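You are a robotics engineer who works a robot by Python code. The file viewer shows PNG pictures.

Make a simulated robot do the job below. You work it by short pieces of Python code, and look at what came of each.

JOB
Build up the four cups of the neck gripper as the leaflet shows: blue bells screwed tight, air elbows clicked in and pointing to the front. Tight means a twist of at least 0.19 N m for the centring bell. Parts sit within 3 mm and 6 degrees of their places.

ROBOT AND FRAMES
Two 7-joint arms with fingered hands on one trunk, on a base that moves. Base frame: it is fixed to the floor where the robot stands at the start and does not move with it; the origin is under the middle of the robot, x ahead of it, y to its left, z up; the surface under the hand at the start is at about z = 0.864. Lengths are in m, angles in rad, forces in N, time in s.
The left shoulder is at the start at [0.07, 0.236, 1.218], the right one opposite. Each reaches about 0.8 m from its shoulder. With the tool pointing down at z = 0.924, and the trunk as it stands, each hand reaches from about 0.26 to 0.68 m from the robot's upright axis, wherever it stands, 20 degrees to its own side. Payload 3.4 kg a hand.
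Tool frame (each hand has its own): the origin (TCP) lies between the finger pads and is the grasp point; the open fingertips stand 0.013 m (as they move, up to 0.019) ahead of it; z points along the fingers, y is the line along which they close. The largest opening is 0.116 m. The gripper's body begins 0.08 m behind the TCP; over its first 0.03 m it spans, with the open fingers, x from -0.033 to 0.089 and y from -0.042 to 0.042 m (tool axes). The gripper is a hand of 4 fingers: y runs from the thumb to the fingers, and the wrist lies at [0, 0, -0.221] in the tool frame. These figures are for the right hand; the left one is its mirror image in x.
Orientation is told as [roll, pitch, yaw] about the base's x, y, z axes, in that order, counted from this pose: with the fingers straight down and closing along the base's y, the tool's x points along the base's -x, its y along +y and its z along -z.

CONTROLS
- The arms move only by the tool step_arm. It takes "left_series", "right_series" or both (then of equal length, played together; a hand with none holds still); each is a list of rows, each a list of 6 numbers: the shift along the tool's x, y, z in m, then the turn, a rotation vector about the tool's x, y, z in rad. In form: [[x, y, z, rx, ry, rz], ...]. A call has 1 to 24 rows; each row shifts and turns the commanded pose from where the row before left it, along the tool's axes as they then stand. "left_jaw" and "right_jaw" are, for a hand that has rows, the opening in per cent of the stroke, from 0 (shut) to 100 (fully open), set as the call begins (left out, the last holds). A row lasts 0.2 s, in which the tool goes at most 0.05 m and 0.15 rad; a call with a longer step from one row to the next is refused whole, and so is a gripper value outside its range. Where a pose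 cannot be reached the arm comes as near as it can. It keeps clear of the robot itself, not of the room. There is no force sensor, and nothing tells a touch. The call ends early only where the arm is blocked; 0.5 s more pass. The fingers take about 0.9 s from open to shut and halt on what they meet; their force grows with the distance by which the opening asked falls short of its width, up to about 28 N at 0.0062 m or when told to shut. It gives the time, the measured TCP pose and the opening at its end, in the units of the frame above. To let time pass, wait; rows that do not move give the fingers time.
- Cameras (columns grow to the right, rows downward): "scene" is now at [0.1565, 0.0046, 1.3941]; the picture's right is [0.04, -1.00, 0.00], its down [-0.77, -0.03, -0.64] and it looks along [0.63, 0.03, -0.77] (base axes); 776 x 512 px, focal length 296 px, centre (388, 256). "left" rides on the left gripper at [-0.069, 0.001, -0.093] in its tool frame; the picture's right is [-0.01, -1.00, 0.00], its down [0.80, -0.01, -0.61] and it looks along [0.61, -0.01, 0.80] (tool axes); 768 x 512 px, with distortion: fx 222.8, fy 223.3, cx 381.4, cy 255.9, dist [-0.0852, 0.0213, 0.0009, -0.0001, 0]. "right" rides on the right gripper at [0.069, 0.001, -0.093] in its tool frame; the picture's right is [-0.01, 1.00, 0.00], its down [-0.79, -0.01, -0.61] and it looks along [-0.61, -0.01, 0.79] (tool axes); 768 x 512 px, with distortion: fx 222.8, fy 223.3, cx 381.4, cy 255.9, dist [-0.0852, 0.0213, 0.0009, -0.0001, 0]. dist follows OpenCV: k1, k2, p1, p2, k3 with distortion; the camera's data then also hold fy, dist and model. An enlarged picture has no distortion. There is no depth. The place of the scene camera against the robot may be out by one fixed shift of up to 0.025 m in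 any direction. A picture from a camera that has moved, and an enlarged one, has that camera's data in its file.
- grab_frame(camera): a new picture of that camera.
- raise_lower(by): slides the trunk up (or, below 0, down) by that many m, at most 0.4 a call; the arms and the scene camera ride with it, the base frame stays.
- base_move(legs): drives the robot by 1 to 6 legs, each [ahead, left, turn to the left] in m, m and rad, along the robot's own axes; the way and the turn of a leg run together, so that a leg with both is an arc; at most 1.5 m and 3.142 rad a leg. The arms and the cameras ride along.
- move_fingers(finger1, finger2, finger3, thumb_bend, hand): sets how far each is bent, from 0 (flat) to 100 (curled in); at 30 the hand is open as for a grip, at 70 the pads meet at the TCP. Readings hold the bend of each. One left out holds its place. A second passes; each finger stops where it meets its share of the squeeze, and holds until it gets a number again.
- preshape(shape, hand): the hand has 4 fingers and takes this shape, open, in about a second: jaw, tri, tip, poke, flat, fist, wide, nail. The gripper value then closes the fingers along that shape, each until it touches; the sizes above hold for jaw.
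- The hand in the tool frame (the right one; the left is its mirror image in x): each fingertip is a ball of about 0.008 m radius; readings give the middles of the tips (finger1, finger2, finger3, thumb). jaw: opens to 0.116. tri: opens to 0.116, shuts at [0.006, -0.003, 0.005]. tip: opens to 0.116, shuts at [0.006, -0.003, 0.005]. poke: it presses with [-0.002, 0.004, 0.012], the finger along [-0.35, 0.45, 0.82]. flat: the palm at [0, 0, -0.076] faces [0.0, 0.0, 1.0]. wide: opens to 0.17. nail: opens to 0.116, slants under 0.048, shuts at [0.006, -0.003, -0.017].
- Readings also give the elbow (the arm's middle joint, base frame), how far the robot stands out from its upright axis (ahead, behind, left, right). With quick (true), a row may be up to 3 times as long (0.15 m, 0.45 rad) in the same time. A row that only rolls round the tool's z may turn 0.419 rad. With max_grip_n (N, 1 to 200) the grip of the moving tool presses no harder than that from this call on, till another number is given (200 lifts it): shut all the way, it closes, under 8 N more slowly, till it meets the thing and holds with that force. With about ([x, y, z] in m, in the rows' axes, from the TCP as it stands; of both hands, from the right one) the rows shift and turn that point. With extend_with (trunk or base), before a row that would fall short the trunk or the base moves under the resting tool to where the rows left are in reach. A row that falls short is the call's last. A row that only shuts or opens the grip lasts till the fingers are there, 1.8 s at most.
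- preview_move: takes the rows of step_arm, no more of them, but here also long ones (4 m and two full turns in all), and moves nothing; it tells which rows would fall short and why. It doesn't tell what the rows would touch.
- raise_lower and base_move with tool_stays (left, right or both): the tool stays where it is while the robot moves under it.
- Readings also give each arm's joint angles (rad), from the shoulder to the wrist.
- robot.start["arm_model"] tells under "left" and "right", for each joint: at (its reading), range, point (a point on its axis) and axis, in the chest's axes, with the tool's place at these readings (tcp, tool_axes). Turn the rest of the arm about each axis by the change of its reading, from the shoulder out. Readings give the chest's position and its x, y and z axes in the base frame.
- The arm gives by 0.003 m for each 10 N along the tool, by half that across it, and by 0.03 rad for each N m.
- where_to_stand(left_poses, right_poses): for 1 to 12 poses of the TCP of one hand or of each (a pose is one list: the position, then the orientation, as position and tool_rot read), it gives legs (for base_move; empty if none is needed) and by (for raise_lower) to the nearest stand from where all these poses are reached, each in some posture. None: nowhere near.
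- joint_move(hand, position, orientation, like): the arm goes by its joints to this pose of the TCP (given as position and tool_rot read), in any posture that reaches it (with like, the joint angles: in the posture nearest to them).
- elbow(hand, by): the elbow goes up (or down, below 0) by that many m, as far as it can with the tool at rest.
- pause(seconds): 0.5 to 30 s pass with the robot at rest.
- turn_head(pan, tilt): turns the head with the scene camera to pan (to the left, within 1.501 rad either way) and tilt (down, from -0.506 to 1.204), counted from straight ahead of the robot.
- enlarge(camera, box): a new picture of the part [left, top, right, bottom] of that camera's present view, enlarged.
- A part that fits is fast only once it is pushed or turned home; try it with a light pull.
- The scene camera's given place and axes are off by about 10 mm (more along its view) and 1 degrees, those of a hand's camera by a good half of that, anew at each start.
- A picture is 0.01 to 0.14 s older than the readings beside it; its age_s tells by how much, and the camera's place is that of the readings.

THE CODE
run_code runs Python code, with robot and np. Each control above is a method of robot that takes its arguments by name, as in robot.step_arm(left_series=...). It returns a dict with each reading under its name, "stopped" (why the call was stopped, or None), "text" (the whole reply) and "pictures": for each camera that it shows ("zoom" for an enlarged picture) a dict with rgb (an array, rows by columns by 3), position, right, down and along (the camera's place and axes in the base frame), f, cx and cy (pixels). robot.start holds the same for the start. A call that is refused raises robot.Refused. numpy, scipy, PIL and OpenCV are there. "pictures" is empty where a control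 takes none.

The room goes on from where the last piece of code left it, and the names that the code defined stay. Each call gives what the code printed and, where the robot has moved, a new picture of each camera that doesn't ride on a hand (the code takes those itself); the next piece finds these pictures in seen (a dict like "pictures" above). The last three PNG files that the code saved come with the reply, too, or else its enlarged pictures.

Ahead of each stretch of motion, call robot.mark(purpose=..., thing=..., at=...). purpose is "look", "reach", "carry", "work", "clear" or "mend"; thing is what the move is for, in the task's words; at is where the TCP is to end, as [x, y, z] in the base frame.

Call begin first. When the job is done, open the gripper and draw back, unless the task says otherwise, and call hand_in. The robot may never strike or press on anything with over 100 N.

Request:
begin()

```text
The code runs in /workdir/runs/start0.
clock: 0.0
left_position: [0.4331, 0.1822, 1.1268]
left_tool_rot: [-0.002, 0.001, 0.002]
left_grip_width: 0.1162
left_shape: jaw
left_bend: [30.0, 30.0, 30.0, 30.0]
left_fingertips: [[-0.0188, 0.0664, 0.0048], [0.0189, 0.0658, 0.0043], [0.0189, -0.0666, 0.005], [-0.0189, -0.0659, 0.0044]]
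left_joint angles: [1.696, 0.843, -1.306, 1.883, -1.375, 1.883, -0.487]
left_elbow: [0.2714, 0.4219, 1.2526]
right_position: [0.5423, -0.1725, 1.2242]
right_tool_rot: [0.001, 0.002, -0.001]
right_grip_width: 0.1156
right_shape: jaw
right_bend: [30.0, 30.0, 30.0, 30.0]
right_fingertips: [[0.019, 0.0662, 0.0047], [-0.0189, 0.0658, 0.0049], [-0.0198, -0.0657, 0.0055], [0.0194, -0.0659, 0.0045]]
right_joint angles: [1.969, 0.445, -1.468, 1.079, -1.368, 1.976, 2.264]
right_elbow: [0.309, -0.3283, 1.3246]
trunk travel left (down, up): [-0.725, 0.215]
robot x, y, heading: [0.0003, 0.0024, -0.001]
stands out: [0.593, 0.263, 0.492, 0.396]
chest position: [0.004, -0.0011, 1.219]
chest axes: [[1.0, 0.0, -0.0031], [0.0, 1.0, -0.0003], [0.0031, 0.0003, 1.0]]
head pan, tilt: [0.042, 0.88]
at 0 s; pictures: scene
```

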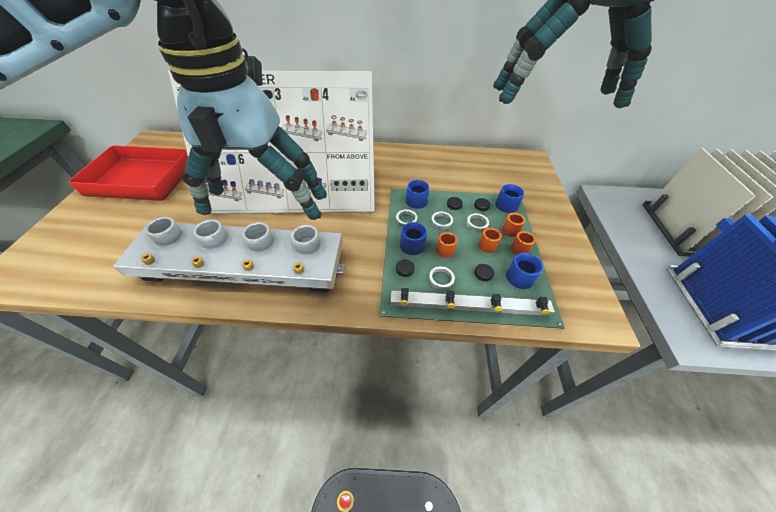

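```python
from PIL import Image
import json
def save(p,name):
    Image.fromarray(np.asarray(p['rgb']).astype('uint8')).save(name)
print({k:(v if k not in('pictures',) else list(v)) for k,v in robot.start.items() if k!='text'})
l=robot.grab_frame(camera='left'); r=robot.grab_frame(camera='right')
print(l['text'])
L0=l['pictures']['left'];R0=r['pictures']['right']
save(L0,'l.png'); save(R0,'r.png')
z=robot.enlarge(camera='scene',box=[170,60,390,220]); save(z['pictures']['zoom'],'z.png')
print({k:v for k,v in z['pictures']['zoom'].items() if k!='rgb'}, z['pictures']['zoom']['rgb'].shape)
print({k:v for k,v in L0.items() if k!='rgb'})
```

```text
{'stopped': None, 'clock': 0.0, 'left_position': [0.4331, 0.1822, 1.1268], 'left_tool_rot': [-0.002, 0.001, 0.002], 'left_grip_width': 0.1162, 'left_shape': 'jaw', 'left_bend': [30.0, 30.0, 30.0, 30.0], 'left_fingertips': [[-0.0188, 0.0664, 0.0048], [0.0189, 0.0658, 0.0043], [0.0189, -0.0666, 0.005], [-0.0189, -0.0659, 0.0044]], 'left_joint angles': [1.696, 0.843, -1.306, 1.883, -1.375, 1.883, -0.487], 'left_elbow': [0.2714, 0.4219, 1.2526], 'right_position': [0.5423, -0.1725, 1.2242], 'right_tool_rot': [0.001, 0.002, -0.001], 'right_grip_width': 0.1156, 'right_shape': 'jaw', 'right_bend': [30.0, 30.0, 30.0, 30.0], 'right_fingertips': [[0.019, 0.0662, 0.0047], [-0.0189, 0.0658, 0.0049], [-0.0198, -0.0657, 0.0055], [0.0194, -0.0659, 0.0045]], 'right_joint angles': [1.969, 0.445, -1.468, 1.079, -1.368, 1.976, 2.264], 'right_elbow': [0.309, -0.3283, 1.3246], 'trunk travel left (down, up)': [-0.725, 0.215], 'robot x, y, heading': [0.0003, 0.0024, -0.001], 'stands out': [0.593, 0.263, 0.492, 0.396], 'chest position': [0.004, -0.0011, 1.219], 'chest axes': [[1.0, 0.0, -0.0031], [0.0, 1.0, -0.0003], [0.0031, 0.0003, 1.0]], 'head pan, tilt':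 [0.042, 0.88], 'pictures': ['scene', 'right', 'left'], 'arm_model': {'left': {'at': [1.69576, 0.84247, -1.30498, 1.88373, -1.37514, 1.88286, -0.48677], 'range': [[-1.15192, 2.96706], [-0.40143, 2.56563], [-2.56563, 2.56563], [0.03491, 2.51327], [-2.86234, 2.86234], [-2.00713, 2.00713], [-3.00197, 3.00197]], 'point': [[0.0662, 0.1689, 0.0003], [0.0662, 0.2358, 0.0004], [0.1204, 0.297, 0.0074], [0.2663, 0.4215, 0.0338], [0.3334, 0.3545, 0.0692], [0.4251, 0.1809, 0.133], [0.4254, 0.181, 0.078]], 'axis': [[0.0, -1.0, -0.0003], [-0.1278, -0.0003, 0.9918], [-0.6602, -0.7462, -0.0853], [0.3177, -0.1746, -0.932], [-0.4443, 0.8409, -0.309], [0.8834, 0.4686, 0.0047], [-0.0052, -0.0003, 1.0]], 'slides': [False, False, False, False, False, False, False], 'tcp': [0.4263, 0.181, -0.0884], 'tool_axes': [[-1.0, -0.001, -0.0052], [-0.001, 1.0, 0.0003], [0.0052, 0.0003, -1.0]]}, 'right': {'at': [1.96925, 0.44523, -1.46817, 1.07826, -1.36921, 1.97536, 2.26387], 'range': [[-1.15192, 2.96706], [-0.40143, 2.56563], [-2.56563, 2.56563], [0.03491, 2.51327], [-2.86234, 2.86234], [-2.00713, 2.00713], [-3.00197, 3.00197]], 'point': [[0.0662, -0.1695, 0.0003], [0.0662, -0.2364, 0.0002], [0.1343, -0.2717, 0.0292], [0.3035, -0.3285, 0.1042], [0.3882, -0.2945, 0.1482], [0.5337, -0.1733, 0.2302], [0.534, -0.1733, 0.1752]], 'axis': [[0.0, -1.0, -0.0003], [0.3909, 0.0002, -0.9204], [0.8307, -0.4308, 0.3526], [-0.4294, -0.0926, 0.8984], [0.7051, 0.5872, 0.3975], [-0.6389, 0.7693, -0.0032], [0.0053, 0.0003, -1.0]], 'slides': [False, False, False, False, False, False, False], 'tcp': [0.5349, -0.1732, 0.0088], 'tool_axes': [[-1.0, -0.0001, -0.0053], [-0.0001, 1.0, 0.0003], [0.0053, 0.0003, -1.0]]}}}
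taken
{'position': array([0.1565, 0.0046, 1.3941]), 'right': array([ 4.120e-02, -9.992e-01,  1.000e-04]), 'down': array([-0.7717, -0.0319, -0.6352]), 'along': array([ 0.6347,  0.0261, -0.7723]), 'f': 947.8, 'cx': 733.6, 'cy': 627.2, 'age_s': 0.047} (512, 776, 3)
{'position': array([0.5023, 0.183 , 1.2207]), 'right': array([ 8.400e-03, -9.999e-01,  6.000e-04]), 'down': array([-0.7928, -0.0063,  0.6095]), 'along': array([-0.6095, -0.0056, -0.7928]), 'f': 222.8, 'cx': 381.4, 'cy': 255.9, 'fy': 223.3, 'dist': array([-0.0852,  0.0213,  0.0009, -0.0001,  0.    ]), 'model': 'radial', 'age_s': 0.024}
at 0 s; pictures: l.png, r.png, z.png
```

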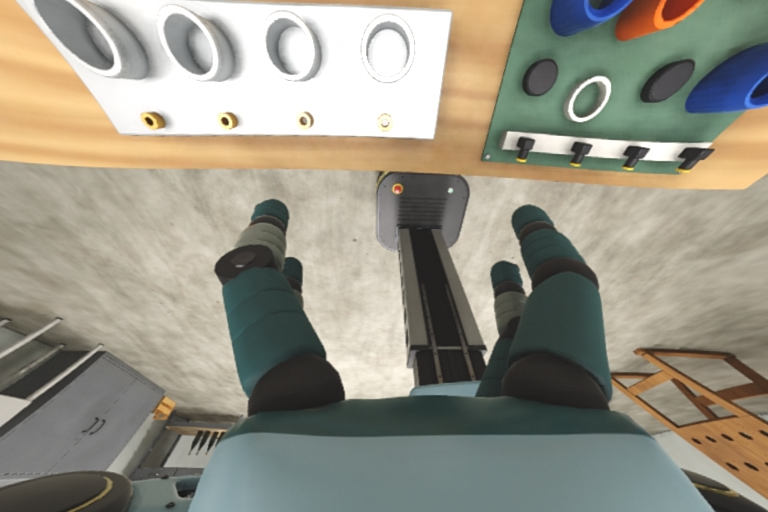

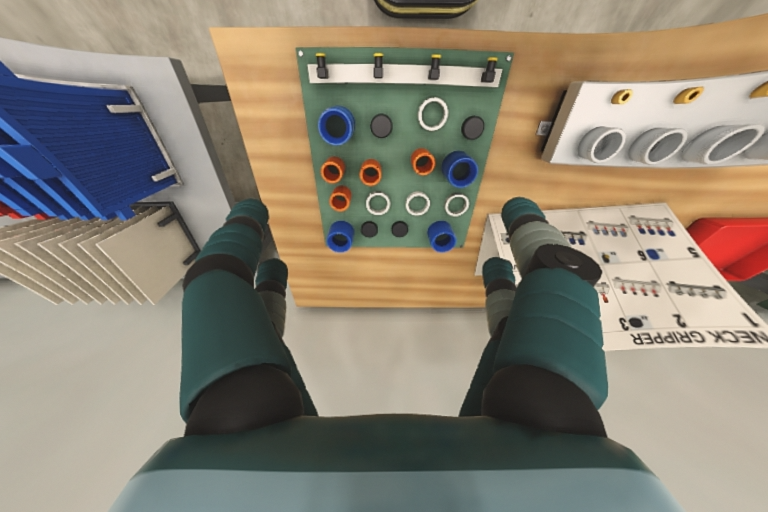

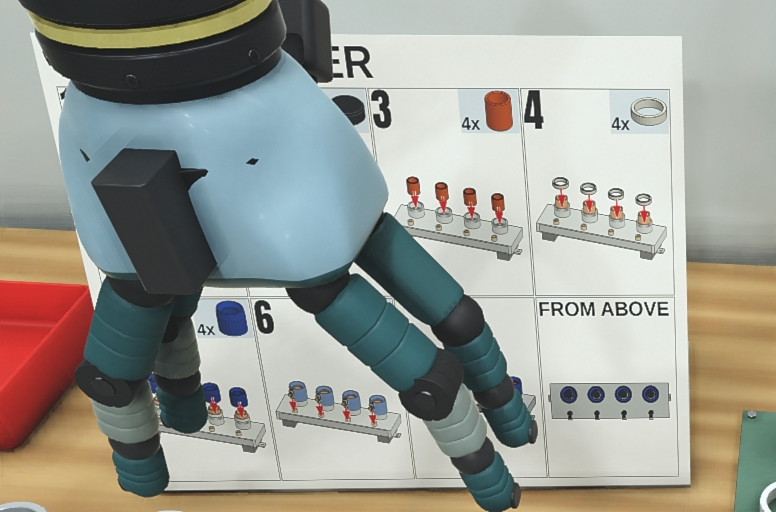

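```python
def zoom(cam,box,name=None,rot=False):
    z=robot.enlarge(camera=cam,box=box)['pictures']['zoom']
    if name:
        im=Image.fromarray(np.asarray(z['rgb']).astype('uint8'))
        if rot: im=im.rotate(180)
        im.save(name)
    return z
z1=zoom('right',[560,190,768,360],'a.png',True)
z2=zoom('scene',[100,200,360,310],'b.png')
z3=zoom('scene',[370,170,580,335],'c.png')
```

```text
at 0 s; pictures: a.png, b.png, c.png
```

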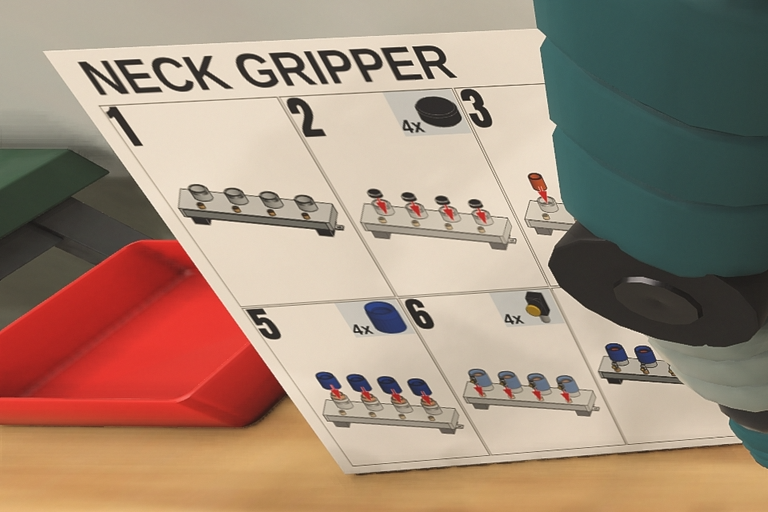

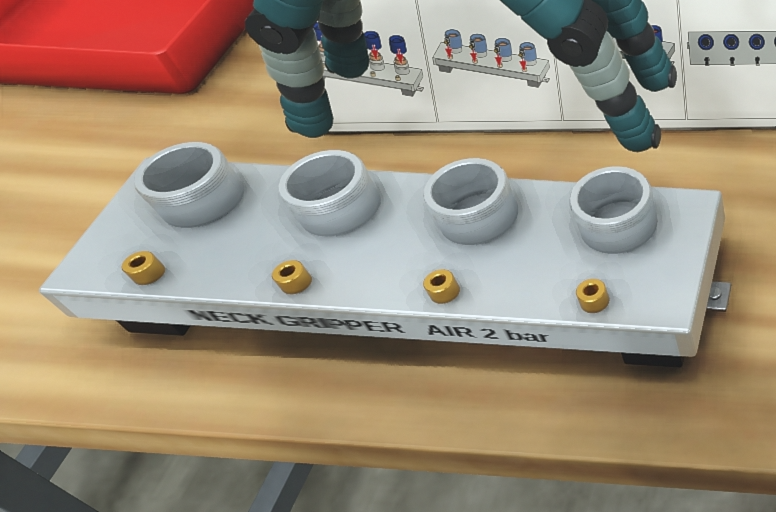

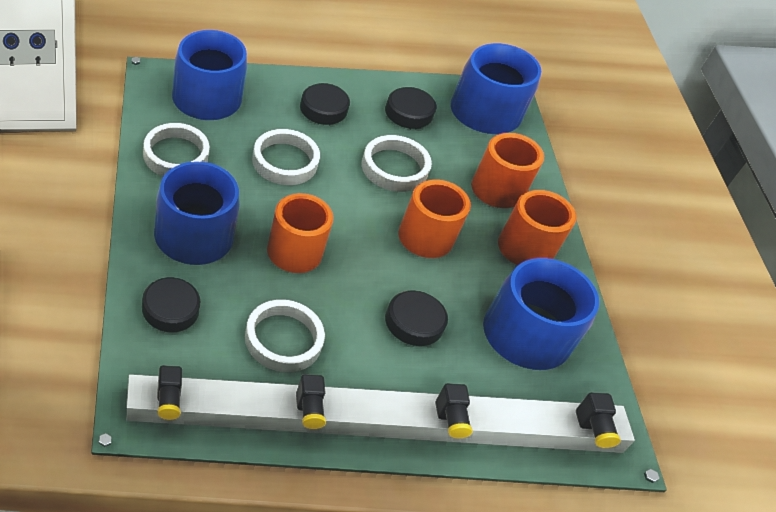

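```python
z1=zoom('right',[610,270,700,330],'a.png',True)
z2=zoom('right',[575,200,700,270],'b.png',True)
z3=zoom('scene',[275,80,375,150],'c.png')
```

```text
at 0 s; pictures: a.png, b.png, c.png
```

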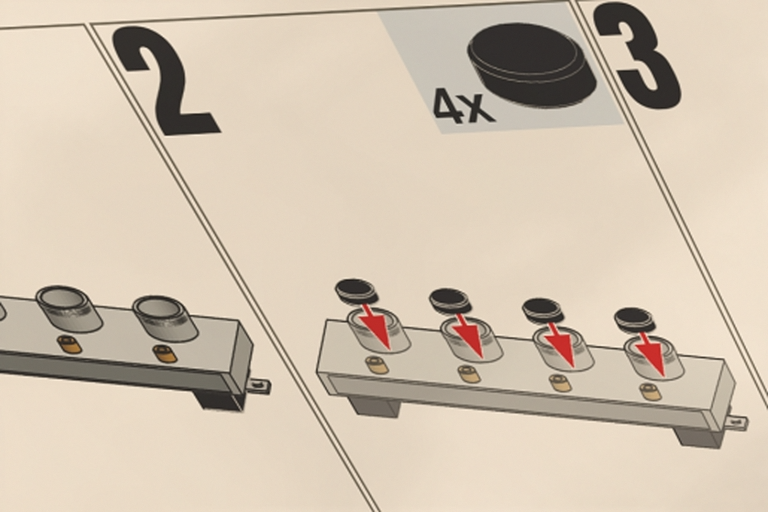

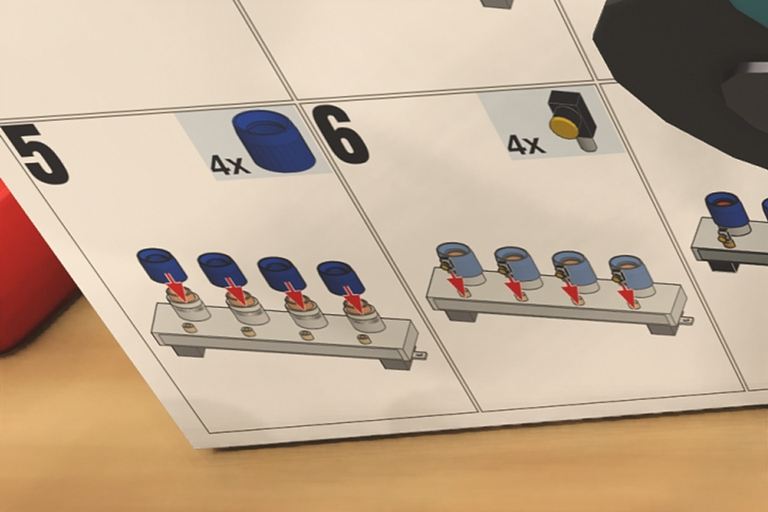

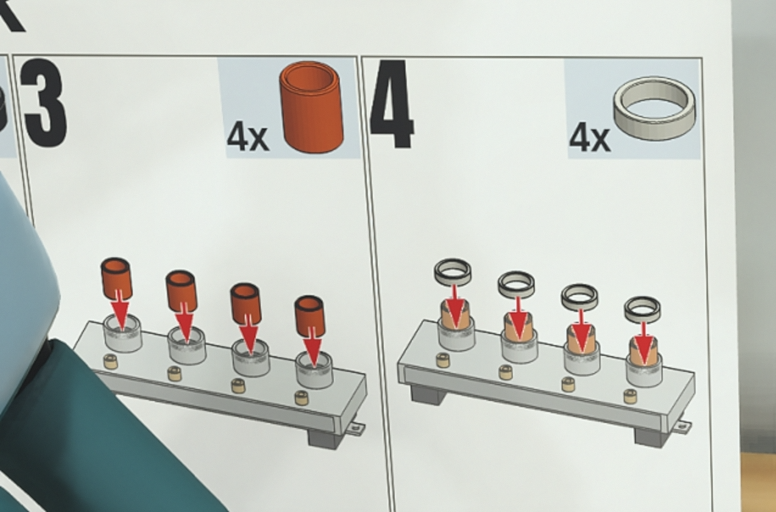

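```python
z1=zoom('scene',[310,150,380,205],'a.png')
z2=zoom('scene',[205,150,295,210],'b.png')
z3=zoom('scene',[385,275,475,325],'c.png')
```

```text
at 0 s; pictures: a.png, b.png, c.png
```

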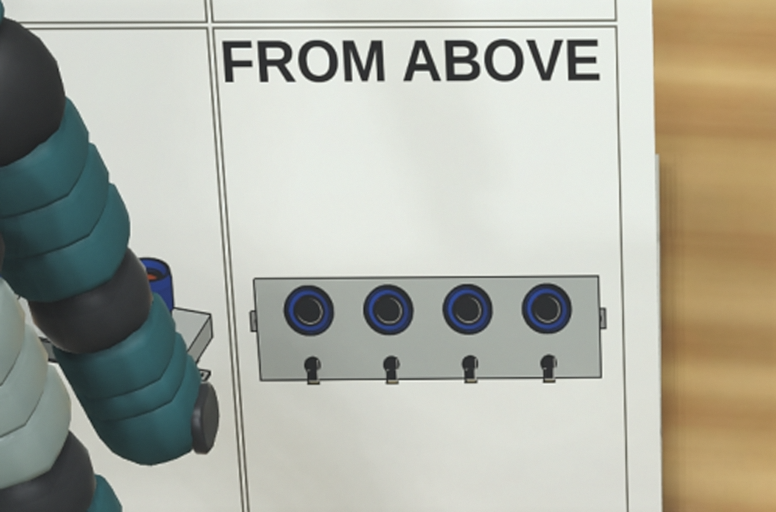

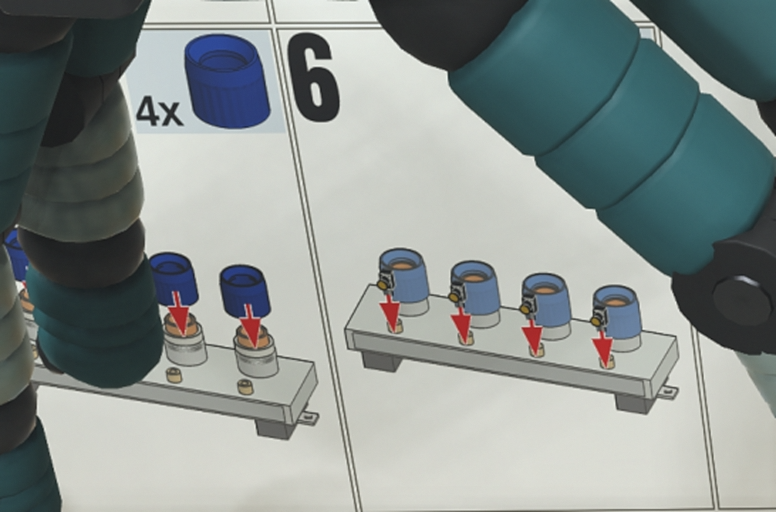

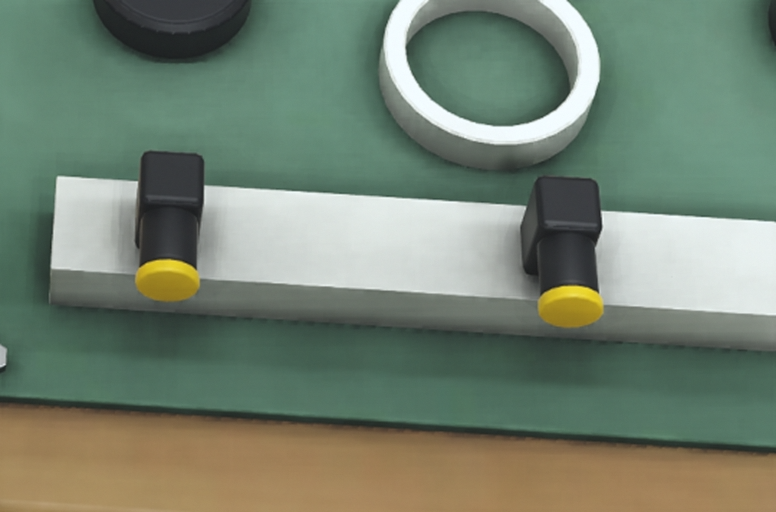

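```python
import cv2
from scipy.spatial.transform import Rotation as Rot
from scipy.optimize import least_squares
S0=robot.grab_frame(camera='scene')['pictures']['scene']
def camR(p):
    M=np.array([p['right'],p['down'],p['along']],float).T
    U,_,Vt=np.linalg.svd(M); return U@Vt
def ray(p,u,v):
    fx=p['f']; fy=p.get('fy',fx)
    if 'dist' in p and p['dist'] is not None:
        K=np.array([[fx,0,p['cx']],[0,fy,p['cy']],[0,0,1.]])
        xy=cv2.undistortPointsIter(np.array([[[u,v]]],float),K,np.array(p['dist'],float),None,None,(3,100,1e-10))[0,0]
    else: xy=[(u-p['cx'])/fx,(v-p['cy'])/fy]
    d=camR(p)@np.array([xy[0],xy[1],1.]); return np.array(p['position'],float),d/np.linalg.norm(d)
def proj(p,X):
    X=np.atleast_2d(X); c=(X-np.array(p['position']))@camR(p)
    x=c[:,0]/c[:,2]; y=c[:,1]/c[:,2]
    if 'dist' in p and p['dist'] is not None:
        k1,k2,p1,p2,k3=p['dist']; r2=x*x+y*y; g=1+k1*r2+k2*r2*r2+k3*r2**3
        x,y=x*g+2*p1*x*y+p2*(r2+2*x*x), y*g+p1*(r2+2*y*y)+2*p2*x*y
    return np.c_[p['f']*x+p['cx'],p.get('fy',p['f'])*y+p['cy']]
def onz(p,u,v,z):
    o,d=ray(p,u,v); return o+d*(z-o[2])/d[2]
def tri(obs):
    A=np.zeros((3,3));b=np.zeros(3);rs=[ray(*o) for o in obs]
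    for o,d in rs:
        M=np.eye(3)-np.outer(d,d);A+=M;b+=M@o
    X=np.linalg.solve(A,b)
    return X,[float(np.linalg.norm(np.cross(X-o,d))) for o,d in rs]
np.set_printoptions(precision=4,suppress=True,linewidth=150)
ZS_bar=zoom('scene',[100,200,360,310]); ZS_mat=zoom('scene',[370,170,580,335])
ZL_bar=zoom('left',[30,0,470,170],'a.png'); ZR_mat=zoom('right',[270,35,540,265],'b.png'); ZR_bar=zoom('right',[525,50,768,200],'c.png')
for z in (S0,R0,ZS_bar,ZS_mat,ZL_bar,ZR_mat,ZR_bar): print({k:v for k,v in z.items() if k!='rgb'})
```

```text
{'position': array([0.1565, 0.0046, 1.3941]), 'right': array([ 0.0412, -0.9992,  0.0001]), 'down': array([-0.7717, -0.0319, -0.6352]), 'along': array([ 0.6347,  0.0261, -0.7723]), 'f': 296.2, 'cx': 388.0, 'cy': 256.0, 'age_s': 0.047}
{'position': array([ 0.4735, -0.1724,  1.3161]), 'right': array([0.0095, 1.    , 0.0001]), 'down': array([ 0.7965, -0.0076,  0.6045]), 'along': array([ 0.6045, -0.0057, -0.7966]), 'f': 222.8, 'cx': 381.4, 'cy': 255.9, 'fy': 223.3, 'dist': array([-0.0852,  0.0213,  0.0009, -0.0001,  0.    ]), 'model': 'radial', 'age_s': 0.051}
{'position': array([0.1565, 0.0046, 1.3941]), 'right': array([ 0.0412, -0.9992,  0.0001]), 'down': array([-0.7717, -0.0319, -0.6352]), 'along': array([ 0.6347,  0.0261, -0.7723]), 'f': 884.0, 'cx': 859.6, 'cy': 259.0, 'age_s': 0.047}
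{'position': array([0.1565, 0.0046, 1.3941]), 'right': array([ 0.0412, -0.9992,  0.0001]), 'down': array([-0.7717, -0.0319, -0.6352]), 'along': array([ 0.6347,  0.0261, -0.7723]), 'f': 919.1, 'cx': 118.0, 'cy': 266.9, 'age_s': 0.047}
{'position': array([0.5023, 0.183 , 1.2207]), 'right': array([ 0.0084, -0.9999,  0.0006]), 'down': array([-0.7928, -0.0063,  0.6095]), 'along': array([-0.6095, -0.0056, -0.7928]), 'f': 362.2, 'cx': 610.1, 'cy': 555.3, 'age_s': 0.024}
{'position': array([ 0.4735, -0.1724,  1.3161]), 'right': array([0.0095, 1.    , 0.0001]), 'down': array([ 0.7965, -0.0076,  0.6045]), 'along': array([ 0.6045, -0.0057, -0.7966]), 'f': 454.5, 'cx': 330.3, 'cy': 492.8, 'age_s': 0.051}
{'position': array([ 0.4735, -0.1724,  1.3161]), 'right': array([0.0095, 1.    , 0.0001]), 'down': array([ 0.7965, -0.0076,  0.6045]), 'along': array([ 0.6045, -0.0057, -0.7966]), 'f': 669.3, 'cx': -449.1, 'cy': 679.7, 'age_s': 0.051}
at 0 s; pictures: a.png, b.png, c.png
```

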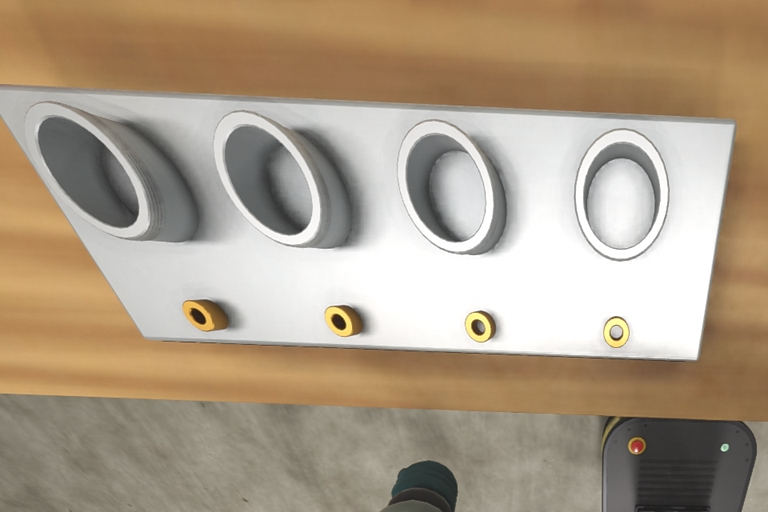

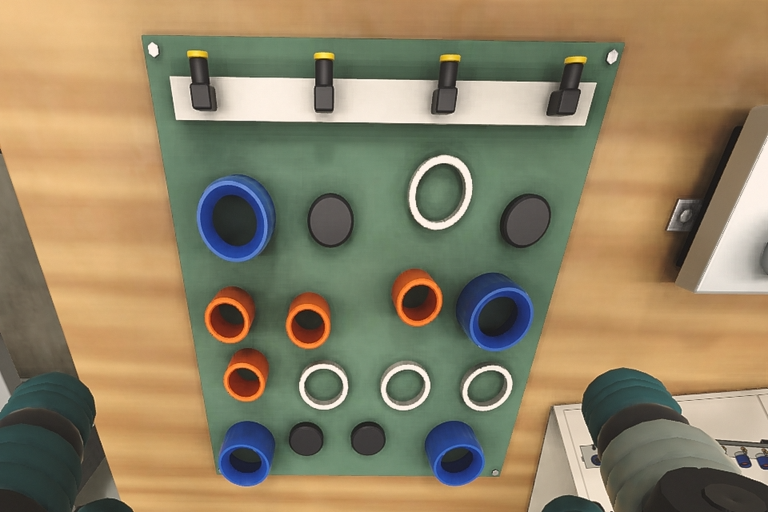

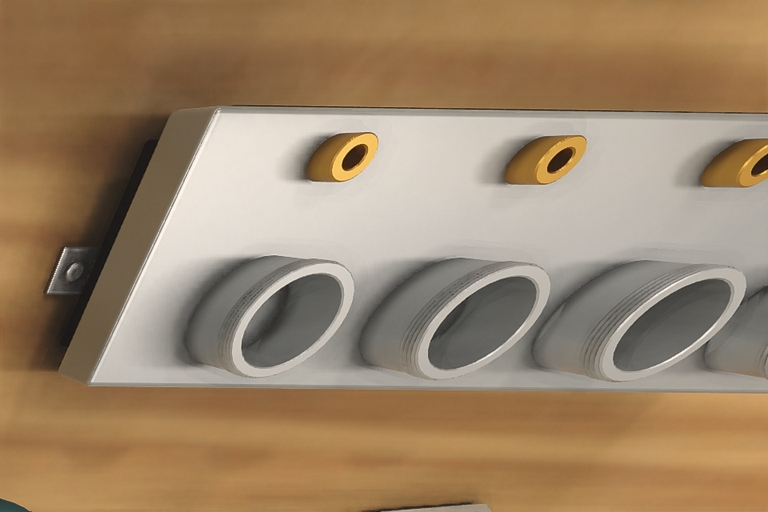

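```python
T={
'cup1':[(ZS_bar,611,193),(ZL_bar,622,194),(ZR_bar,293,318)],
'cup2':[(ZS_bar,465,185),(ZL_bar,446,186),(ZR_bar,483,320)],
'cup3':[(ZS_bar,322,177),(ZL_bar,268,178),(ZR_bar,673,322)],
'cup4':[(ZS_bar,179,168),(ZL_bar,88,171)],
'port1':[(ZS_bar,592,290),(ZL_bar,616,331),(ZR_bar,355,156)],
'port2':[(ZS_bar,440,280),(ZL_bar,479,326),(ZR_bar,561,159)],
'port3':[(ZS_bar,288,271),(ZL_bar,339,320)],
'port4':[(ZS_bar,138,262),(ZL_bar,198,315)],
'barFR':[(ZS_bar,689,331),(ZL_bar,697,358),(ZR_bar,219,109)],
'barBR':[(ZS_bar,721,192),(ZL_bar,735,122),(ZR_bar,91,384)],
'barFL':[(ZS_bar,42,290),(ZL_bar,145,337)],
'scrFL':[(ZS_mat,105,439),(ZR_mat,612,57)],
'scrFR':[(ZS_mat,652,475),(ZR_mat,153,49)],
'scrBL':[(ZS_mat,135,61),(ZR_mat,495,472)],
'bellA':[(ZS_mat,199,189),(ZR_mat,499,318)],
'bellB':[(ZS_mat,553,290),(ZR_mat,233,223)],
'bellC':[(ZS_mat,212,50),(ZR_mat,458,463)],
'bellD':[(ZS_mat,505,65),(ZR_mat,243,464)],
'slvA':[(ZS_mat,303,212),(ZR_mat,418,303)],
'slvB':[(ZS_mat,440,198),(ZR_mat,308,326)],
'slvC':[(ZS_mat,546,209),(ZR_mat,228,321)],
'slvD':[(ZS_mat,516,150),(ZR_mat,243,381)],
'ringA':[(ZS_mat,285,330),(ZR_mat,441,193)],
'ringB':[(ZS_mat,176,145),(ZR_mat,487,388)],
'ringC':[(ZS_mat,286,152),(ZR_mat,406,387)],
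'ringD':[(ZS_mat,397,158),(ZR_mat,323,387)],
'discA':[(ZS_mat,171,300),(ZR_mat,526,221)],
'discB':[(ZS_mat,417,314),(ZR_mat,330,221)],
'discC':[(ZS_mat,325,100),(ZR_mat,368,440)],
'discD':[(ZS_mat,411,104),(ZR_mat,306,440)],
}
P0={}
for k,o in T.items():
    X,e=tri(o);P0[k]=X;print(k,X,np.round(e,4))
for u,v in[(374,211),(373,71),(172,70),(196,212)]: print(onz(S0,u,v,0.864))
print(tri([(S0,374,211),(R0,490,214)]))
```

```text
cup1 [0.5351 0.1752 0.9772] [0.0104 0.0025 0.0108]
cup2 [0.5358 0.2629 0.9795] [0.0138 0.0024 0.0118]
cup3 [0.5373 0.3513 0.9792] [0.0179 0.0071 0.0116]
cup4 [0.5373 0.4367 0.9901] [0.0162 0.0162]
port1 [0.4757 0.178  0.9569] [0.0082 0.0009 0.0087]
port2 [0.4769 0.2663 0.9595] [0.0123 0.0035 0.0097]
port3 [0.478  0.3534 0.9711] [0.0118 0.0118]
port4 [0.4799 0.4454 0.967 ] [0.0159 0.0159]
barFR [0.459  0.1203 0.9412] [0.0065 0.0026 0.0072]
barBR [0.5681 0.1164 0.9463] [0.0095 0.0061 0.0078]
barFL [0.4663 0.5073 0.9506] [0.0174 0.0174]
scrFL [0.4282 0.0209 0.8952] [0.0035 0.0035]
scrFR [ 0.4183 -0.293   0.9009] [0.0046 0.0046]
scrBL [0.7594 0.0096 0.9154] [0.0092 0.0092]
bellA [ 0.584  -0.0364  0.9519] [0.0062 0.0062]
bellB [ 0.5127 -0.2428  0.9533] [0.0031 0.0031]
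bellC [ 0.715  -0.0484  0.963 ] [0.0086 0.0086]
bellD [ 0.6989 -0.2522  0.9759] [0.0008 0.0008]
slvA [ 0.5712 -0.1028  0.9494] [0.0034 0.0034]
slvB [ 0.5841 -0.1904  0.9555] [0.0005 0.0005]
slvC [ 0.5782 -0.2548  0.9557] [0.0026 0.0026]
slvD [ 0.6254 -0.2462  0.9625] [0.0006 0.0006]
ringA [ 0.5017 -0.0894  0.9146] [0.0016 0.0016]
ringB [ 0.6568 -0.0227  0.9222] [0.0069 0.0069]
ringC [ 0.651  -0.1013  0.9267] [0.0042 0.0042]
ringD [ 0.6474 -0.1791  0.9295] [0.0019 0.0019]
discA [ 0.522  -0.0187  0.9126] [0.0045 0.0045]
discB [ 0.5175 -0.1733  0.9169] [0.0003 0.0003]
discC [ 0.7038 -0.1342  0.9321] [0.0044 0.0044]
discD [ 0.6991 -0.1961  0.9363] [0.0023 0.0023]
[0.7448 0.0659 0.864 ]
[1.7296 0.141  0.864 ]
[1.7023 1.1041 0.864 ]
[0.7214 0.5351 0.864 ]
(array([0.6812, 0.0542, 0.913 ]), [0.008272814257314083, 0.008272814257314189])
at 0 s; pictures: none, as the robot has not moved
```

```python
def adj(p,d):
    q=dict(p); R=camR(p); R2=R@Rot.from_rotvec(d[3:]).as_matrix()
    q['position']=np.array(p['position'])+R@d[:3]; q['right'],q['down'],q['along']=R2.T; return q
def which(p):
    return 0 if abs(p['position'][0]-0.1565)<1e-3 else (1 if p['position'][1]>0 else 2)
T['bellC']=[(ZS_mat,212,50),(ZR_mat,458,463)]
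T['scrFL']+= [(L0,487,157)]
T['ringA']+= [(L0,590,98)]
T['discA']+= [(L0,542,77)]
T['discB']+= [(L0,670,80)]
names=list(T); grp=sorted({''.join(c for c in n if c.islower()) for n in names})
def g(n): return ''.join(c for c in n if c.islower())
def unpack(x):
    d=x[:18].reshape(3,6); z=dict(zip(grp,x[18:18+len(grp)])); xy=x[18+len(grp):].reshape(-1,2)
    return d,{n:np.r_[xy[i],z[g(n)]] for i,n in enumerate(names)}
def res(x):
    d,P=unpack(x); r=[]
    for n in names:
        for p,u,v in T[n]:
            r+=list((proj(adj(p,d[which(p)]),P[n])[0]-[u,v])/1.2)
    r+=list(d[0,:3]/0.015)+list(d[0,3:]/0.015)
    for k in(1,2): r+=list(d[k,:3]/0.005)+list(d[k,3:]/0.008)
    return np.array(r)
x0=np.r_[np.zeros(18),[np.mean([P0[n][2] for n in names if g(n)==k]) for k in grp],np.concatenate([P0[n][:2] for n in names])]
s=least_squares(res,x0,x_scale=0.01); d,P1=unpack(s.x); print(d,np.sqrt(np.mean(s.fun**2)))
for n in names: print(n,P1[n],[np.round(proj(adj(p,d[which(p)]),P1[n])[0]-[u,v],1).tolist() for p,u,v in T[n]])
```

```text
[[-0.015   0.0122  0.0244 -0.0129  0.0231 -0.0114]
 [-0.0007  0.0031  0.0003  0.0073 -0.0028 -0.0065]
 [-0.0023  0.0024  0.0002  0.0013 -0.0041  0.0001]] 0.5861585781375828
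cup1 [0.5358 0.1793 0.9559] [[-0.5, 0.7], [-0.1, 1.1], [-0.4, 1.5]]
cup2 [0.5378 0.2713 0.9559] [[0.5, 0.1], [0.1, 1.1], [0.4, 1.6]]
cup3 [0.5397 0.3628 0.9559] [[-0.2, -0.4], [0.4, 1.2], [0.2, 1.6]]
cup4 [0.5416 0.4543 0.9559] [[-0.0, 0.1], [0.0, -0.1]]
port1 [0.4734 0.1807 0.9391] [[-0.4, -1.0], [0.4, -0.6], [-0.1, -0.8]]
port2 [0.4754 0.2724 0.9391] [[0.0, -0.3], [-0.7, -1.1], [-0.5, -1.3]]
port3 [0.4769 0.3642 0.9391] [[0.5, 0.1], [-0.5, 0.3]]
port4 [0.4786 0.4558 0.9391] [[0.4, 0.3], [-0.4, 0.2]]
barFR [0.4561 0.1216 0.9254] [[-0.4, -0.7], [0.1, -0.4], [-0.3, -0.7]]
barBR [0.5696 0.1184 0.9254] [[-1.6, -0.3], [1.0, -2.2], [-0.4, -3.5]]
barFL [0.4644 0.5151 0.9254] [[-0.1, 0.5], [0.1, -0.5]]
scrFL [0.4259 0.0246 0.8728] [[-0.1, 0.2], [0.2, -0.2], [0.7, -0.9]]
scrFR [ 0.4179 -0.3007  0.8728] [[-0.0, 0.3], [-0.0, 0.2]]
scrBL [0.782  0.015  0.8728] [[0.0, -0.6], [-0.0, -0.7]]
bellA [ 0.5932 -0.0318  0.9171] [[1.2, 0.4], [1.5, 0.7]]
bellB [ 0.5197 -0.2509  0.9171] [[-0.2, -0.0], [-0.2, -0.0]]
bellC [ 0.7419 -0.0443  0.9171] [[0.3, 1.0], [0.4, 1.1]]
bellD [ 0.7398 -0.2712  0.9171] [[0.1, 0.2], [0.1, 0.3]]
slvA [ 0.581  -0.1018  0.9122] [[1.0, 0.1], [1.2, 0.3]]
slvB [ 0.5992 -0.1967  0.9122] [[0.3, 0.3], [0.4, 0.4]]
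slvC [ 0.5937 -0.2671  0.9122] [[-0.6, -0.2], [-0.7, -0.2]]
slvD [ 0.6497 -0.2604  0.9122] [[0.1, 0.6], [0.2, 0.6]]
ringA [ 0.5052 -0.0881  0.882 ] [[-0.0, -0.2], [-0.5, 0.7], [-0.8, 1.1]]
ringB [ 0.6722 -0.0184  0.882 ] [[-0.0, -0.1], [-0.0, -0.1]]
ringC [ 0.67   -0.1016  0.882 ] [[-0.3, -0.2], [-0.4, -0.3]]
ringD [ 0.6689 -0.1858  0.882 ] [[0.1, -0.5], [0.1, -0.5]]
discA [ 0.5253 -0.0147  0.8814] [[0.2, 0.4], [0.0, 0.4], [-0.4, -0.1]]
discB [ 0.5234 -0.1768  0.8814] [[0.3, -0.6], [0.2, 0.4], [-0.2, 0.9]]
discC [ 0.7322 -0.1379  0.8814] [[-0.2, -0.3], [-0.3, -0.3]]
discD [ 0.7317 -0.2066  0.8814] [[-0.3, -0.2], [-0.4, -0.2]]
at 0 s; pictures: none, as the robot has not moved
```

```python
import time
AM=robot.start['arm_model']
R0t=np.diag([-1.,1,-1])
def Rtool(rpy): return Rot.from_euler('xyz',rpy).as_matrix()@R0t
def rpy_of(R): return Rot.from_matrix(R@R0t.T).as_euler('xyz')
def fk(h,q,full=False):
    m=AM[h]; R=np.eye(3); t=np.zeros(3); pts=[];axs=[]
    for i in range(7):
        a=np.array(m['axis'][i]); a=a/np.linalg.norm(a); p=np.array(m['point'][i])
        pts.append(R@p+t); axs.append(R@a)
        Ri=Rot.from_rotvec(a*(q[i]-m['at'][i])).as_matrix()
        t=t+R@(p-Ri@p); R=R@Ri
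    P=R@np.array(m['tcp'])+t; Rt=R@np.array(m['tool_axes']).T
    return (P,Rt,np.array(pts),np.array(axs)) if full else (P,Rt)
for h in('left','right'):
    P,Rt,pts,axs=fk(h,AM[h]['at'],True)
    print(h,np.linalg.norm(pts[3]-pts[1]),np.linalg.norm(pts[5]-pts[3]))
    for q4 in (0.035,0.3,0.6,1.0,2.5):
        q=np.array(AM[h]['at']);q[3]=q4; pts=fk(h,q,True)[2]; print(q4,np.linalg.norm(pts[5]-pts[1]))
def pose(x,y,z,yaw): return [x,y,z,0,0,yaw]
for h,yw in(('right',1.57),('left',1.57),('left',0.),('right',3.1)):
    ps=[pose(0.74,-0.271,0.90,yw),pose(0.742,-0.044,0.90,yw),pose(0.73,-0.207,0.88,yw),pose(0.74,-0.271,1.0,yw),pose(0.5416,0.454,0.96,yw),pose(0.5416,0.454,1.05,yw),pose(0.536,0.179,0.96,yw),pose(0.44,-0.26,0.9,yw),pose(0.445,0.0,0.9,yw),pose(0.478,0.456,0.95,yw),pose(0.473,0.18,0.95,yw)]
    try: print(h,yw,robot.where_to_stand(**{h+'_poses':ps})['text'])
    except Exception as e: print(e)
```

```text
left 0.2750273804551103 0.3048711859130016
0.035 0.5779716127364123
0.3 0.5791510736919596
0.6 0.5682726069765698
1.0 0.5340574570215346
2.5 0.23799810654431733
right 0.2749721804110372 0.30488535550268725
0.035 0.5779241558270429
0.3 0.5791141908028958
0.6 0.5682486188919402
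1.0 0.5340517169362572
2.5 0.23806187306902024
right 1.57 legs: [[0.3, 0.225, 0.0], [0.0, 0.0, 0.524]]
by: 0.2
left 1.57 legs: [[0.3, 0.0, 0.0], [0.0, 0.0, -1.047]]
by: 0.2
left 0.0 legs: [[0.3, 0.0, 0.0], [0.0, 0.0, -1.047]]
by: 0.2
right 3.1 legs: [[0.375, 0.3, 0.0], [0.0, 0.0, 0.262]]
by: 0.2
at 0 s; pictures: scene
```

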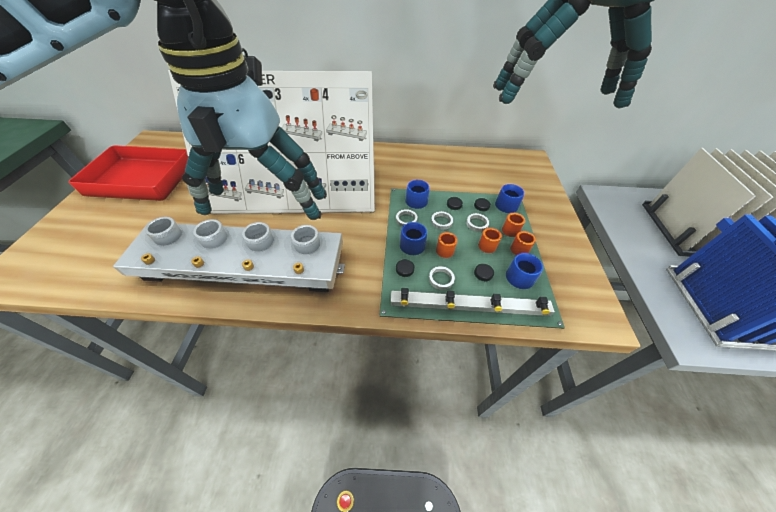

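```python
print(onz(S0,385,468,0.2),onz(S0,385,468,0.3),[onz(adj(S0,d[0]),u,v,0.864) for u,v in[(0,304),(380,329),(640,347),(374,211),(196,212),(550,151)]])
print([onz(adj(S0,d[0]),u,v,0.0) for u,v in[(479,414),(543,414),(205,394),(131,377)]])
t=time.time()
def ok(h,ps):
    r=robot.where_to_stand(**{h+'_poses':ps}); return r
r=ok('right',[pose(0.5,-0.2,0.9,1.57)]); print({k:v for k,v in r.items() if k!='pictures'},time.time()-t)
for z in (0.88,1.04):
  print('z',z)
  for x in (0.6,0.55,0.5,0.45,0.4,0.35,0.3,0.25):
    s=''
    for y in (0.3,0.25,0.2,0.15,0.1,0.0,-0.2,-0.4,-0.45,-0.5,-0.55):
        r=ok('right',[pose(x,y,z,1.57)])
        s+=' '+('#' if (r.get('legs')==[] and not r.get('by')) else ('t' if r.get('legs')==[] else '.'))
    print(x,s,round(time.time()-t))
```

```text
[0.2363 0.0176 0.2   ] [0.2296 0.0165 0.3   ] [array([0.4112, 0.7378, 0.864 ]), array([0.3948, 0.0299, 0.864 ]), array([ 0.3824, -0.436 ,  0.864 ]), array([0.7064, 0.0611, 0.864 ]), array([0.6759, 0.4896, 0.864 ]), array([ 1.0132, -0.4686,  0.864 ])]
[array([ 0.4348, -0.3853,  0.    ]), array([ 0.4457, -0.6555,  0.    ]), array([0.4645, 0.7741, 0.    ]), array([0.5194, 1.1212, 0.    ])]
{'stopped': None, 'text': 'legs: []\nby: 0.0', 'legs': [], 'by': 0.0} 0.356950044631958
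z 0.88
0.6  . . . . . . . . . . . 5
0.55  . . . . . . . . . . . 8
0.5  . . . . . . # t . . . 12
0.45  . . . . . # # # # t . 16
0.4  . . . . . # # # # # t 20
0.35  . . . . # # # # # # # 24
0.3  . . . # # # # # # # # 28
0.25  . . . # # # t # # # # 31
z 1.04
0.6  . . . . . . . . . . . 35
0.55  . . . . . . . . . . . 39
0.5  . . . . . . # # . . . 42
0.45  . . . . . # # # # # . 46
0.4  . . . . . # # # # # # 50
0.35  . . . . # # # # # # # 54
0.3  . . . # # # # # # # # 58
0.25  . . . # # # . # # # # 61
at 0 s; pictures: scene
```

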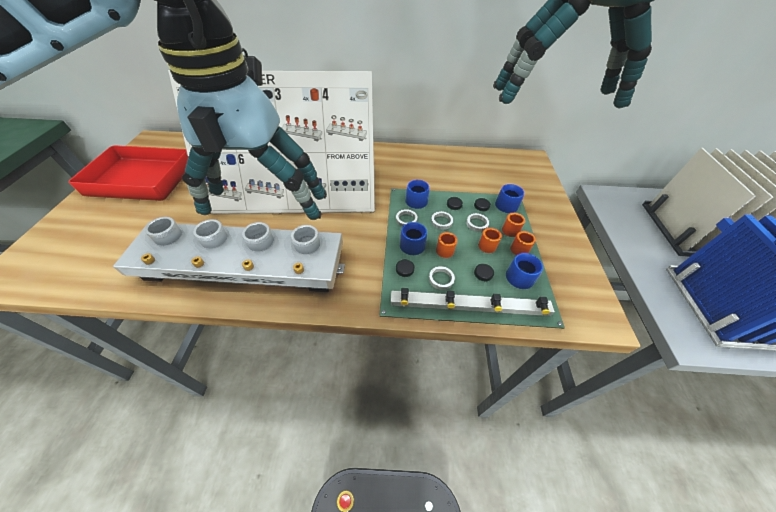

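```python
pts=[]
for n in names:
    if g(n) in('bell','slv','ring','disc'): pts+=[(*P1[n][:2],P1[n][2]-0.005),(*P1[n][:2],0.99)]
    if g(n)=='cup': pts+=[(*P1[n][:2],0.96),(*P1[n][:2],1.06)]
el=[(0.445,0.0,0.9),(0.44,-0.27,0.9),(0.445,0,0.99),(0.444,-0.09,0.99),(0.4734,0.18,0.95),(0.4734,0.18,1.0),(0.4786,0.456,0.95),(0.4786,0.456,1.0)]
def score(pts,bx,by,h,dz):
    c,s_=np.cos(h),np.sin(h); P=np.array(pts); rel=np.c_[(P[:,0]-bx)*c+(P[:,1]-by)*s_,-(P[:,0]-bx)*s_+(P[:,1]-by)*c,P[:,2]+0.221-dz]
    D=np.linalg.norm(rel-[0.07,0.236,1.218],axis=1); ax=np.hypot(rel[:,0],rel[:,1])
    return min(0.579-D.max(),D.min()-0.238,ax.min()-0.24),D.max(),D.min(),ax.min(),rel[:,0].min()
for nm,pp in(('main',pts),('all',pts+el),('el',el)):
  out=[]
  for bx in np.arange(0.1,0.25,0.02):
    for by in np.arange(-0.3,0.05,0.02):
      for h in np.arange(-0.6,0.21,0.1):
        for dz in (0,0.05,0.1,0.15):
            out.append((*score(pp,bx,by,h,dz),bx,by,h,dz))
  out.sort(reverse=True); print(nm); print(np.array(out[:6]))
print(robot.preview_move(left_series=[[0,0.1,0.1,0,0,0],[-0.3,0,0,0,0,0]])['text'])
```

```text
main
[[ 0.0229  0.5561  0.261   0.4204  0.152   0.1    -0.2    -0.4     0.    ]
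 [ 0.0227  0.5544  0.2607  0.3212  0.2009  0.2    -0.22   -0.2     0.15  ]
 [ 0.0222  0.5568  0.2633  0.3919  0.0011  0.12   -0.16   -0.6     0.15  ]
 [ 0.0221  0.5533  0.2601  0.3766  0.0484  0.14   -0.18   -0.5     0.15  ]
 [ 0.0218  0.5572  0.2619  0.3435  0.1521  0.18   -0.2    -0.3     0.15  ]
 [ 0.0214  0.552   0.2594  0.2999  0.2507  0.22   -0.24   -0.1     0.15  ]]
all
[[-0.002   0.581   0.2363  0.2402  0.24    0.2    -0.26   -0.      0.15  ]
 [-0.0048  0.5809  0.2332  0.3471  0.0177  0.1    -0.2    -0.5     0.15  ]
 [-0.005   0.5831  0.233   0.2617  0.2276  0.18   -0.24   -0.1     0.15  ]
 [-0.0057  0.5829  0.2323  0.3239  0.067   0.12   -0.22   -0.4     0.15  ]
 [-0.0058  0.5773  0.2322  0.2816  0.174   0.16   -0.24   -0.2     0.15  ]
 [-0.0062  0.5846  0.2318  0.3517  0.0273  0.1    -0.18   -0.5     0.15  ]]
el
[[ 0.0831  0.489   0.3211  0.3278  0.2878  0.12   -0.14    0.2     0.    ]
 [ 0.0828  0.4962  0.3209  0.3476  0.3253  0.1    -0.14    0.1     0.05  ]
 [ 0.0797  0.4993  0.3229  0.3453  0.3233  0.1    -0.12    0.1     0.    ]
 [ 0.0779  0.4881  0.3159  0.3476  0.3253  0.1    -0.14    0.1     0.    ]
 [ 0.0776  0.5014  0.326   0.3278  0.2878  0.12   -0.14    0.2     0.05  ]
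 [ 0.0769  0.5021  0.3156  0.3278  0.3054  0.12   -0.14    0.1     0.1   ]]
left hand would fall short: row 2 (row 2: the arm is stretched; short by 0.085 m and 0.0 rad; no clear posture reaches the last pose from here; it does with the base 0.2 m ahead and 0.0 to the left; with extend_with the robot looks for a place from which the rows are in reach)
left fingertips at the last pose, as now bent (base frame): [[0.751, 0.348, 1.023], [0.713, 0.348, 1.023], [0.713, 0.216, 1.023], [0.751, 0.216, 1.023]]
at 0 s; pictures: scene
```

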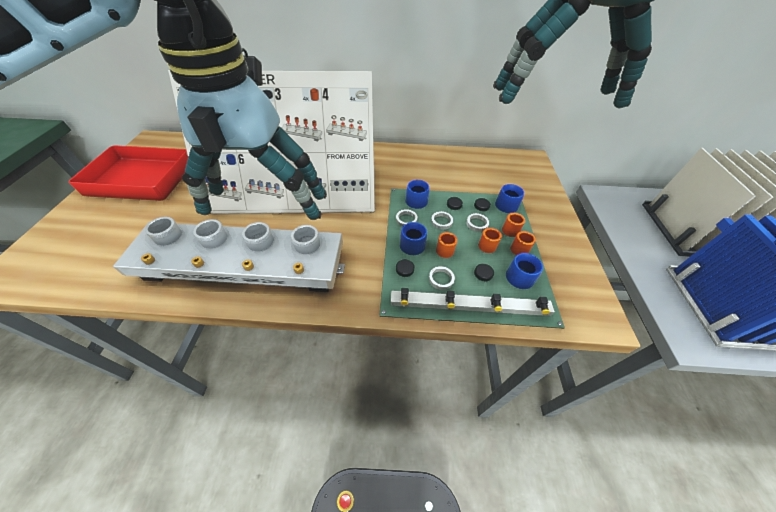

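```python
def rel_pose(P,yaw,st):
    bx,by,h,dz=st; c,s_=np.cos(h),np.sin(h)
    return np.array([(P[0]-bx)*c+(P[1]-by)*s_,-(P[0]-bx)*s_+(P[1]-by)*c,P[2]-dz]),yaw-h
def rows_from(P,R,way):
    rows=[]
    for Pn,Rn in way:
        rows.append([*map(float,R.T@(Pn-P)),*map(float,Rot.from_matrix(R.T@Rn).as_rotvec())]); P,R=Pn,Rn
    return rows
Pl=np.array(robot.start['left_position']);Rl=Rtool(robot.start['left_tool_rot'])
def test(st,seq):
    way=[]
    for P,yaw in seq:
        p,y=rel_pose(P,yaw,st); way.append((p,Rtool([0,0,y])))
    return robot.preview_move(left_series=rows_from(Pl,Rl,way))['text'].split('\n')[0]
def up(n,z): return np.r_[P1[n][:2],z]
for st in [(0.1,-0.2,-0.4,0),(0.14,-0.2,-0.35,0.1),(0.18,-0.2,-0.3,0.13),(0.2,-0.22,-0.2,0.13)]:
    print(st)
    for part,cup in(('discA','cup4'),('discD','cup1'),('bellD','cup4'),('bellB','cup1'),('slvC','cup1'),('ringA','cup1')):
        yw=1.57
        seq=[(up('cup1',1.08),yw),(up(part,1.0),yw),(up(part,P1[part][2]-0.005),yw),(up(part,1.0),yw),((0.56,0.08,1.05),yw),(up(cup,1.05),yw),(up(cup,0.96),yw)]
        print('  ',part,cup,test(st,seq)[:220])
```

```text
(0.1, -0.2, -0.4, 0)
   discA cup4 every row is in reach
   discD cup1 every row is in reach
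   bellD cup4 every row is in reach
   bellB cup1 every row is in reach
   slvC cup1 every row is in reach
   ringA cup1 every row is in reach
(0.14, -0.2, -0.35, 0.1)
   discA cup4 every row is in reach
   discD cup1 every row is in reach
   bellD cup4 every row is in reach
   bellB cup1 every row is in reach
   slvC cup1 every row is in reach
   ringA cup1 every row is in reach
(0.18, -0.2, -0.3, 0.13)
   discA cup4 every row is in reach
   discD cup1 every row is in reach
   bellD cup4 every row is in reach
   bellB cup1 left hand would fall short: row 2 (row 2: joint 4 at its end (1 is at the shoulder); short by 0.327 m and 0.0 rad; another posture of the arm reaches the last pose; with extend_with the robot looks for a place from which
   slvC cup1 every row is in reach
   ringA cup1 left hand would fall short: row 2 (row 2: joint 4 at its end (1 is at the shoulder); short by 0.176 m and 0.0 rad; another posture of the arm reaches the last pose; with extend_with the robot looks for a place from which
(0.2, -0.22, -0.2, 0.13)
   discA cup4 every row is in reach
   discD cup1 every row is in reach
   bellD cup4 every row is in reach
   bellB cup1 left hand would fall short: row 2 (row 2: joint 4 at its end (1 is at the shoulder); short by 0.312 m and 0.0 rad; another posture of the arm reaches the last pose; with extend_with the robot looks for a place from which
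   slvC cup1 every row is in reach
   ringA cup1 left hand would fall short: row 2 (row 2: joint 4 at its end (1 is at the shoulder); short by 0.164 m and 0.0 rad; another posture of the arm reaches the last pose; with extend_with the robot looks for a place from which
at 0 s; pictures: scene
```

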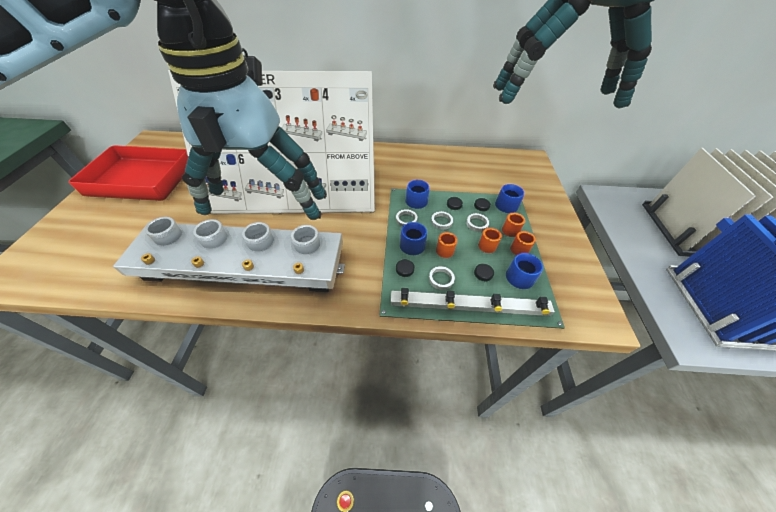

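```python
def zat(cam,base,X,half,dd=None):
    u,v=proj(base if dd is None else adj(base,dd),X)[0]
    H,W=base['rgb'].shape[:2]
    b=[u-half*1.5,v-half,u+half*1.5,v+half]
    sx=max(0,-b[0])-max(0,b[2]-W); sy=max(0,-b[1])-max(0,b[3]-H)
    b=[int(round(b[0]+sx)),int(round(b[1]+sy)),int(round(b[2]+sx)),int(round(b[3]+sy))]
    return zoom(cam,b)
def montage(ims,name,cols=2,scale=1.0):
    ims=[np.asarray(i['rgb'] if isinstance(i,dict) else i).astype('uint8')[:512,:768] for i in ims]
    while len(ims)%cols: ims.append(np.zeros_like(ims[0]))
    M=np.vstack([np.hstack(ims[i:i+cols]) for i in range(0,len(ims),cols)])
    if scale!=1: M=cv2.resize(M,None,fx=scale,fy=scale,interpolation=cv2.INTER_AREA)
    Image.fromarray(M).save(name)
A=[zat('left',L0,P1['cup1'],42,d[1]),zat('left',L0,P1['cup3'],45,d[1]),zat('left',L0,P1['port1'],42,d[1]),zat('scene',S0,P1['cup1'],42,d[0])]
montage(A,'a.png')
B=[zat('right',R0,P1['bellB'],42,d[2]),zat('scene',S0,P1['bellB'],42,d[0]),zat('left',L0,[0.445,-0.04,0.9],42,d[1]),zat('right',R0,[0.445,-0.04,0.9],42,d[2])]
montage(B,'b.png')
C=[zoom('left',[200,180,350,330]),zoom('left',[460,180,610,330]),zoom('scene',[170,150,340,230]),zoom('scene',[480,0,670,120])]
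montage(C,'c.png')
```

```text
at 0 s; pictures: a.png, b.png, c.png
```

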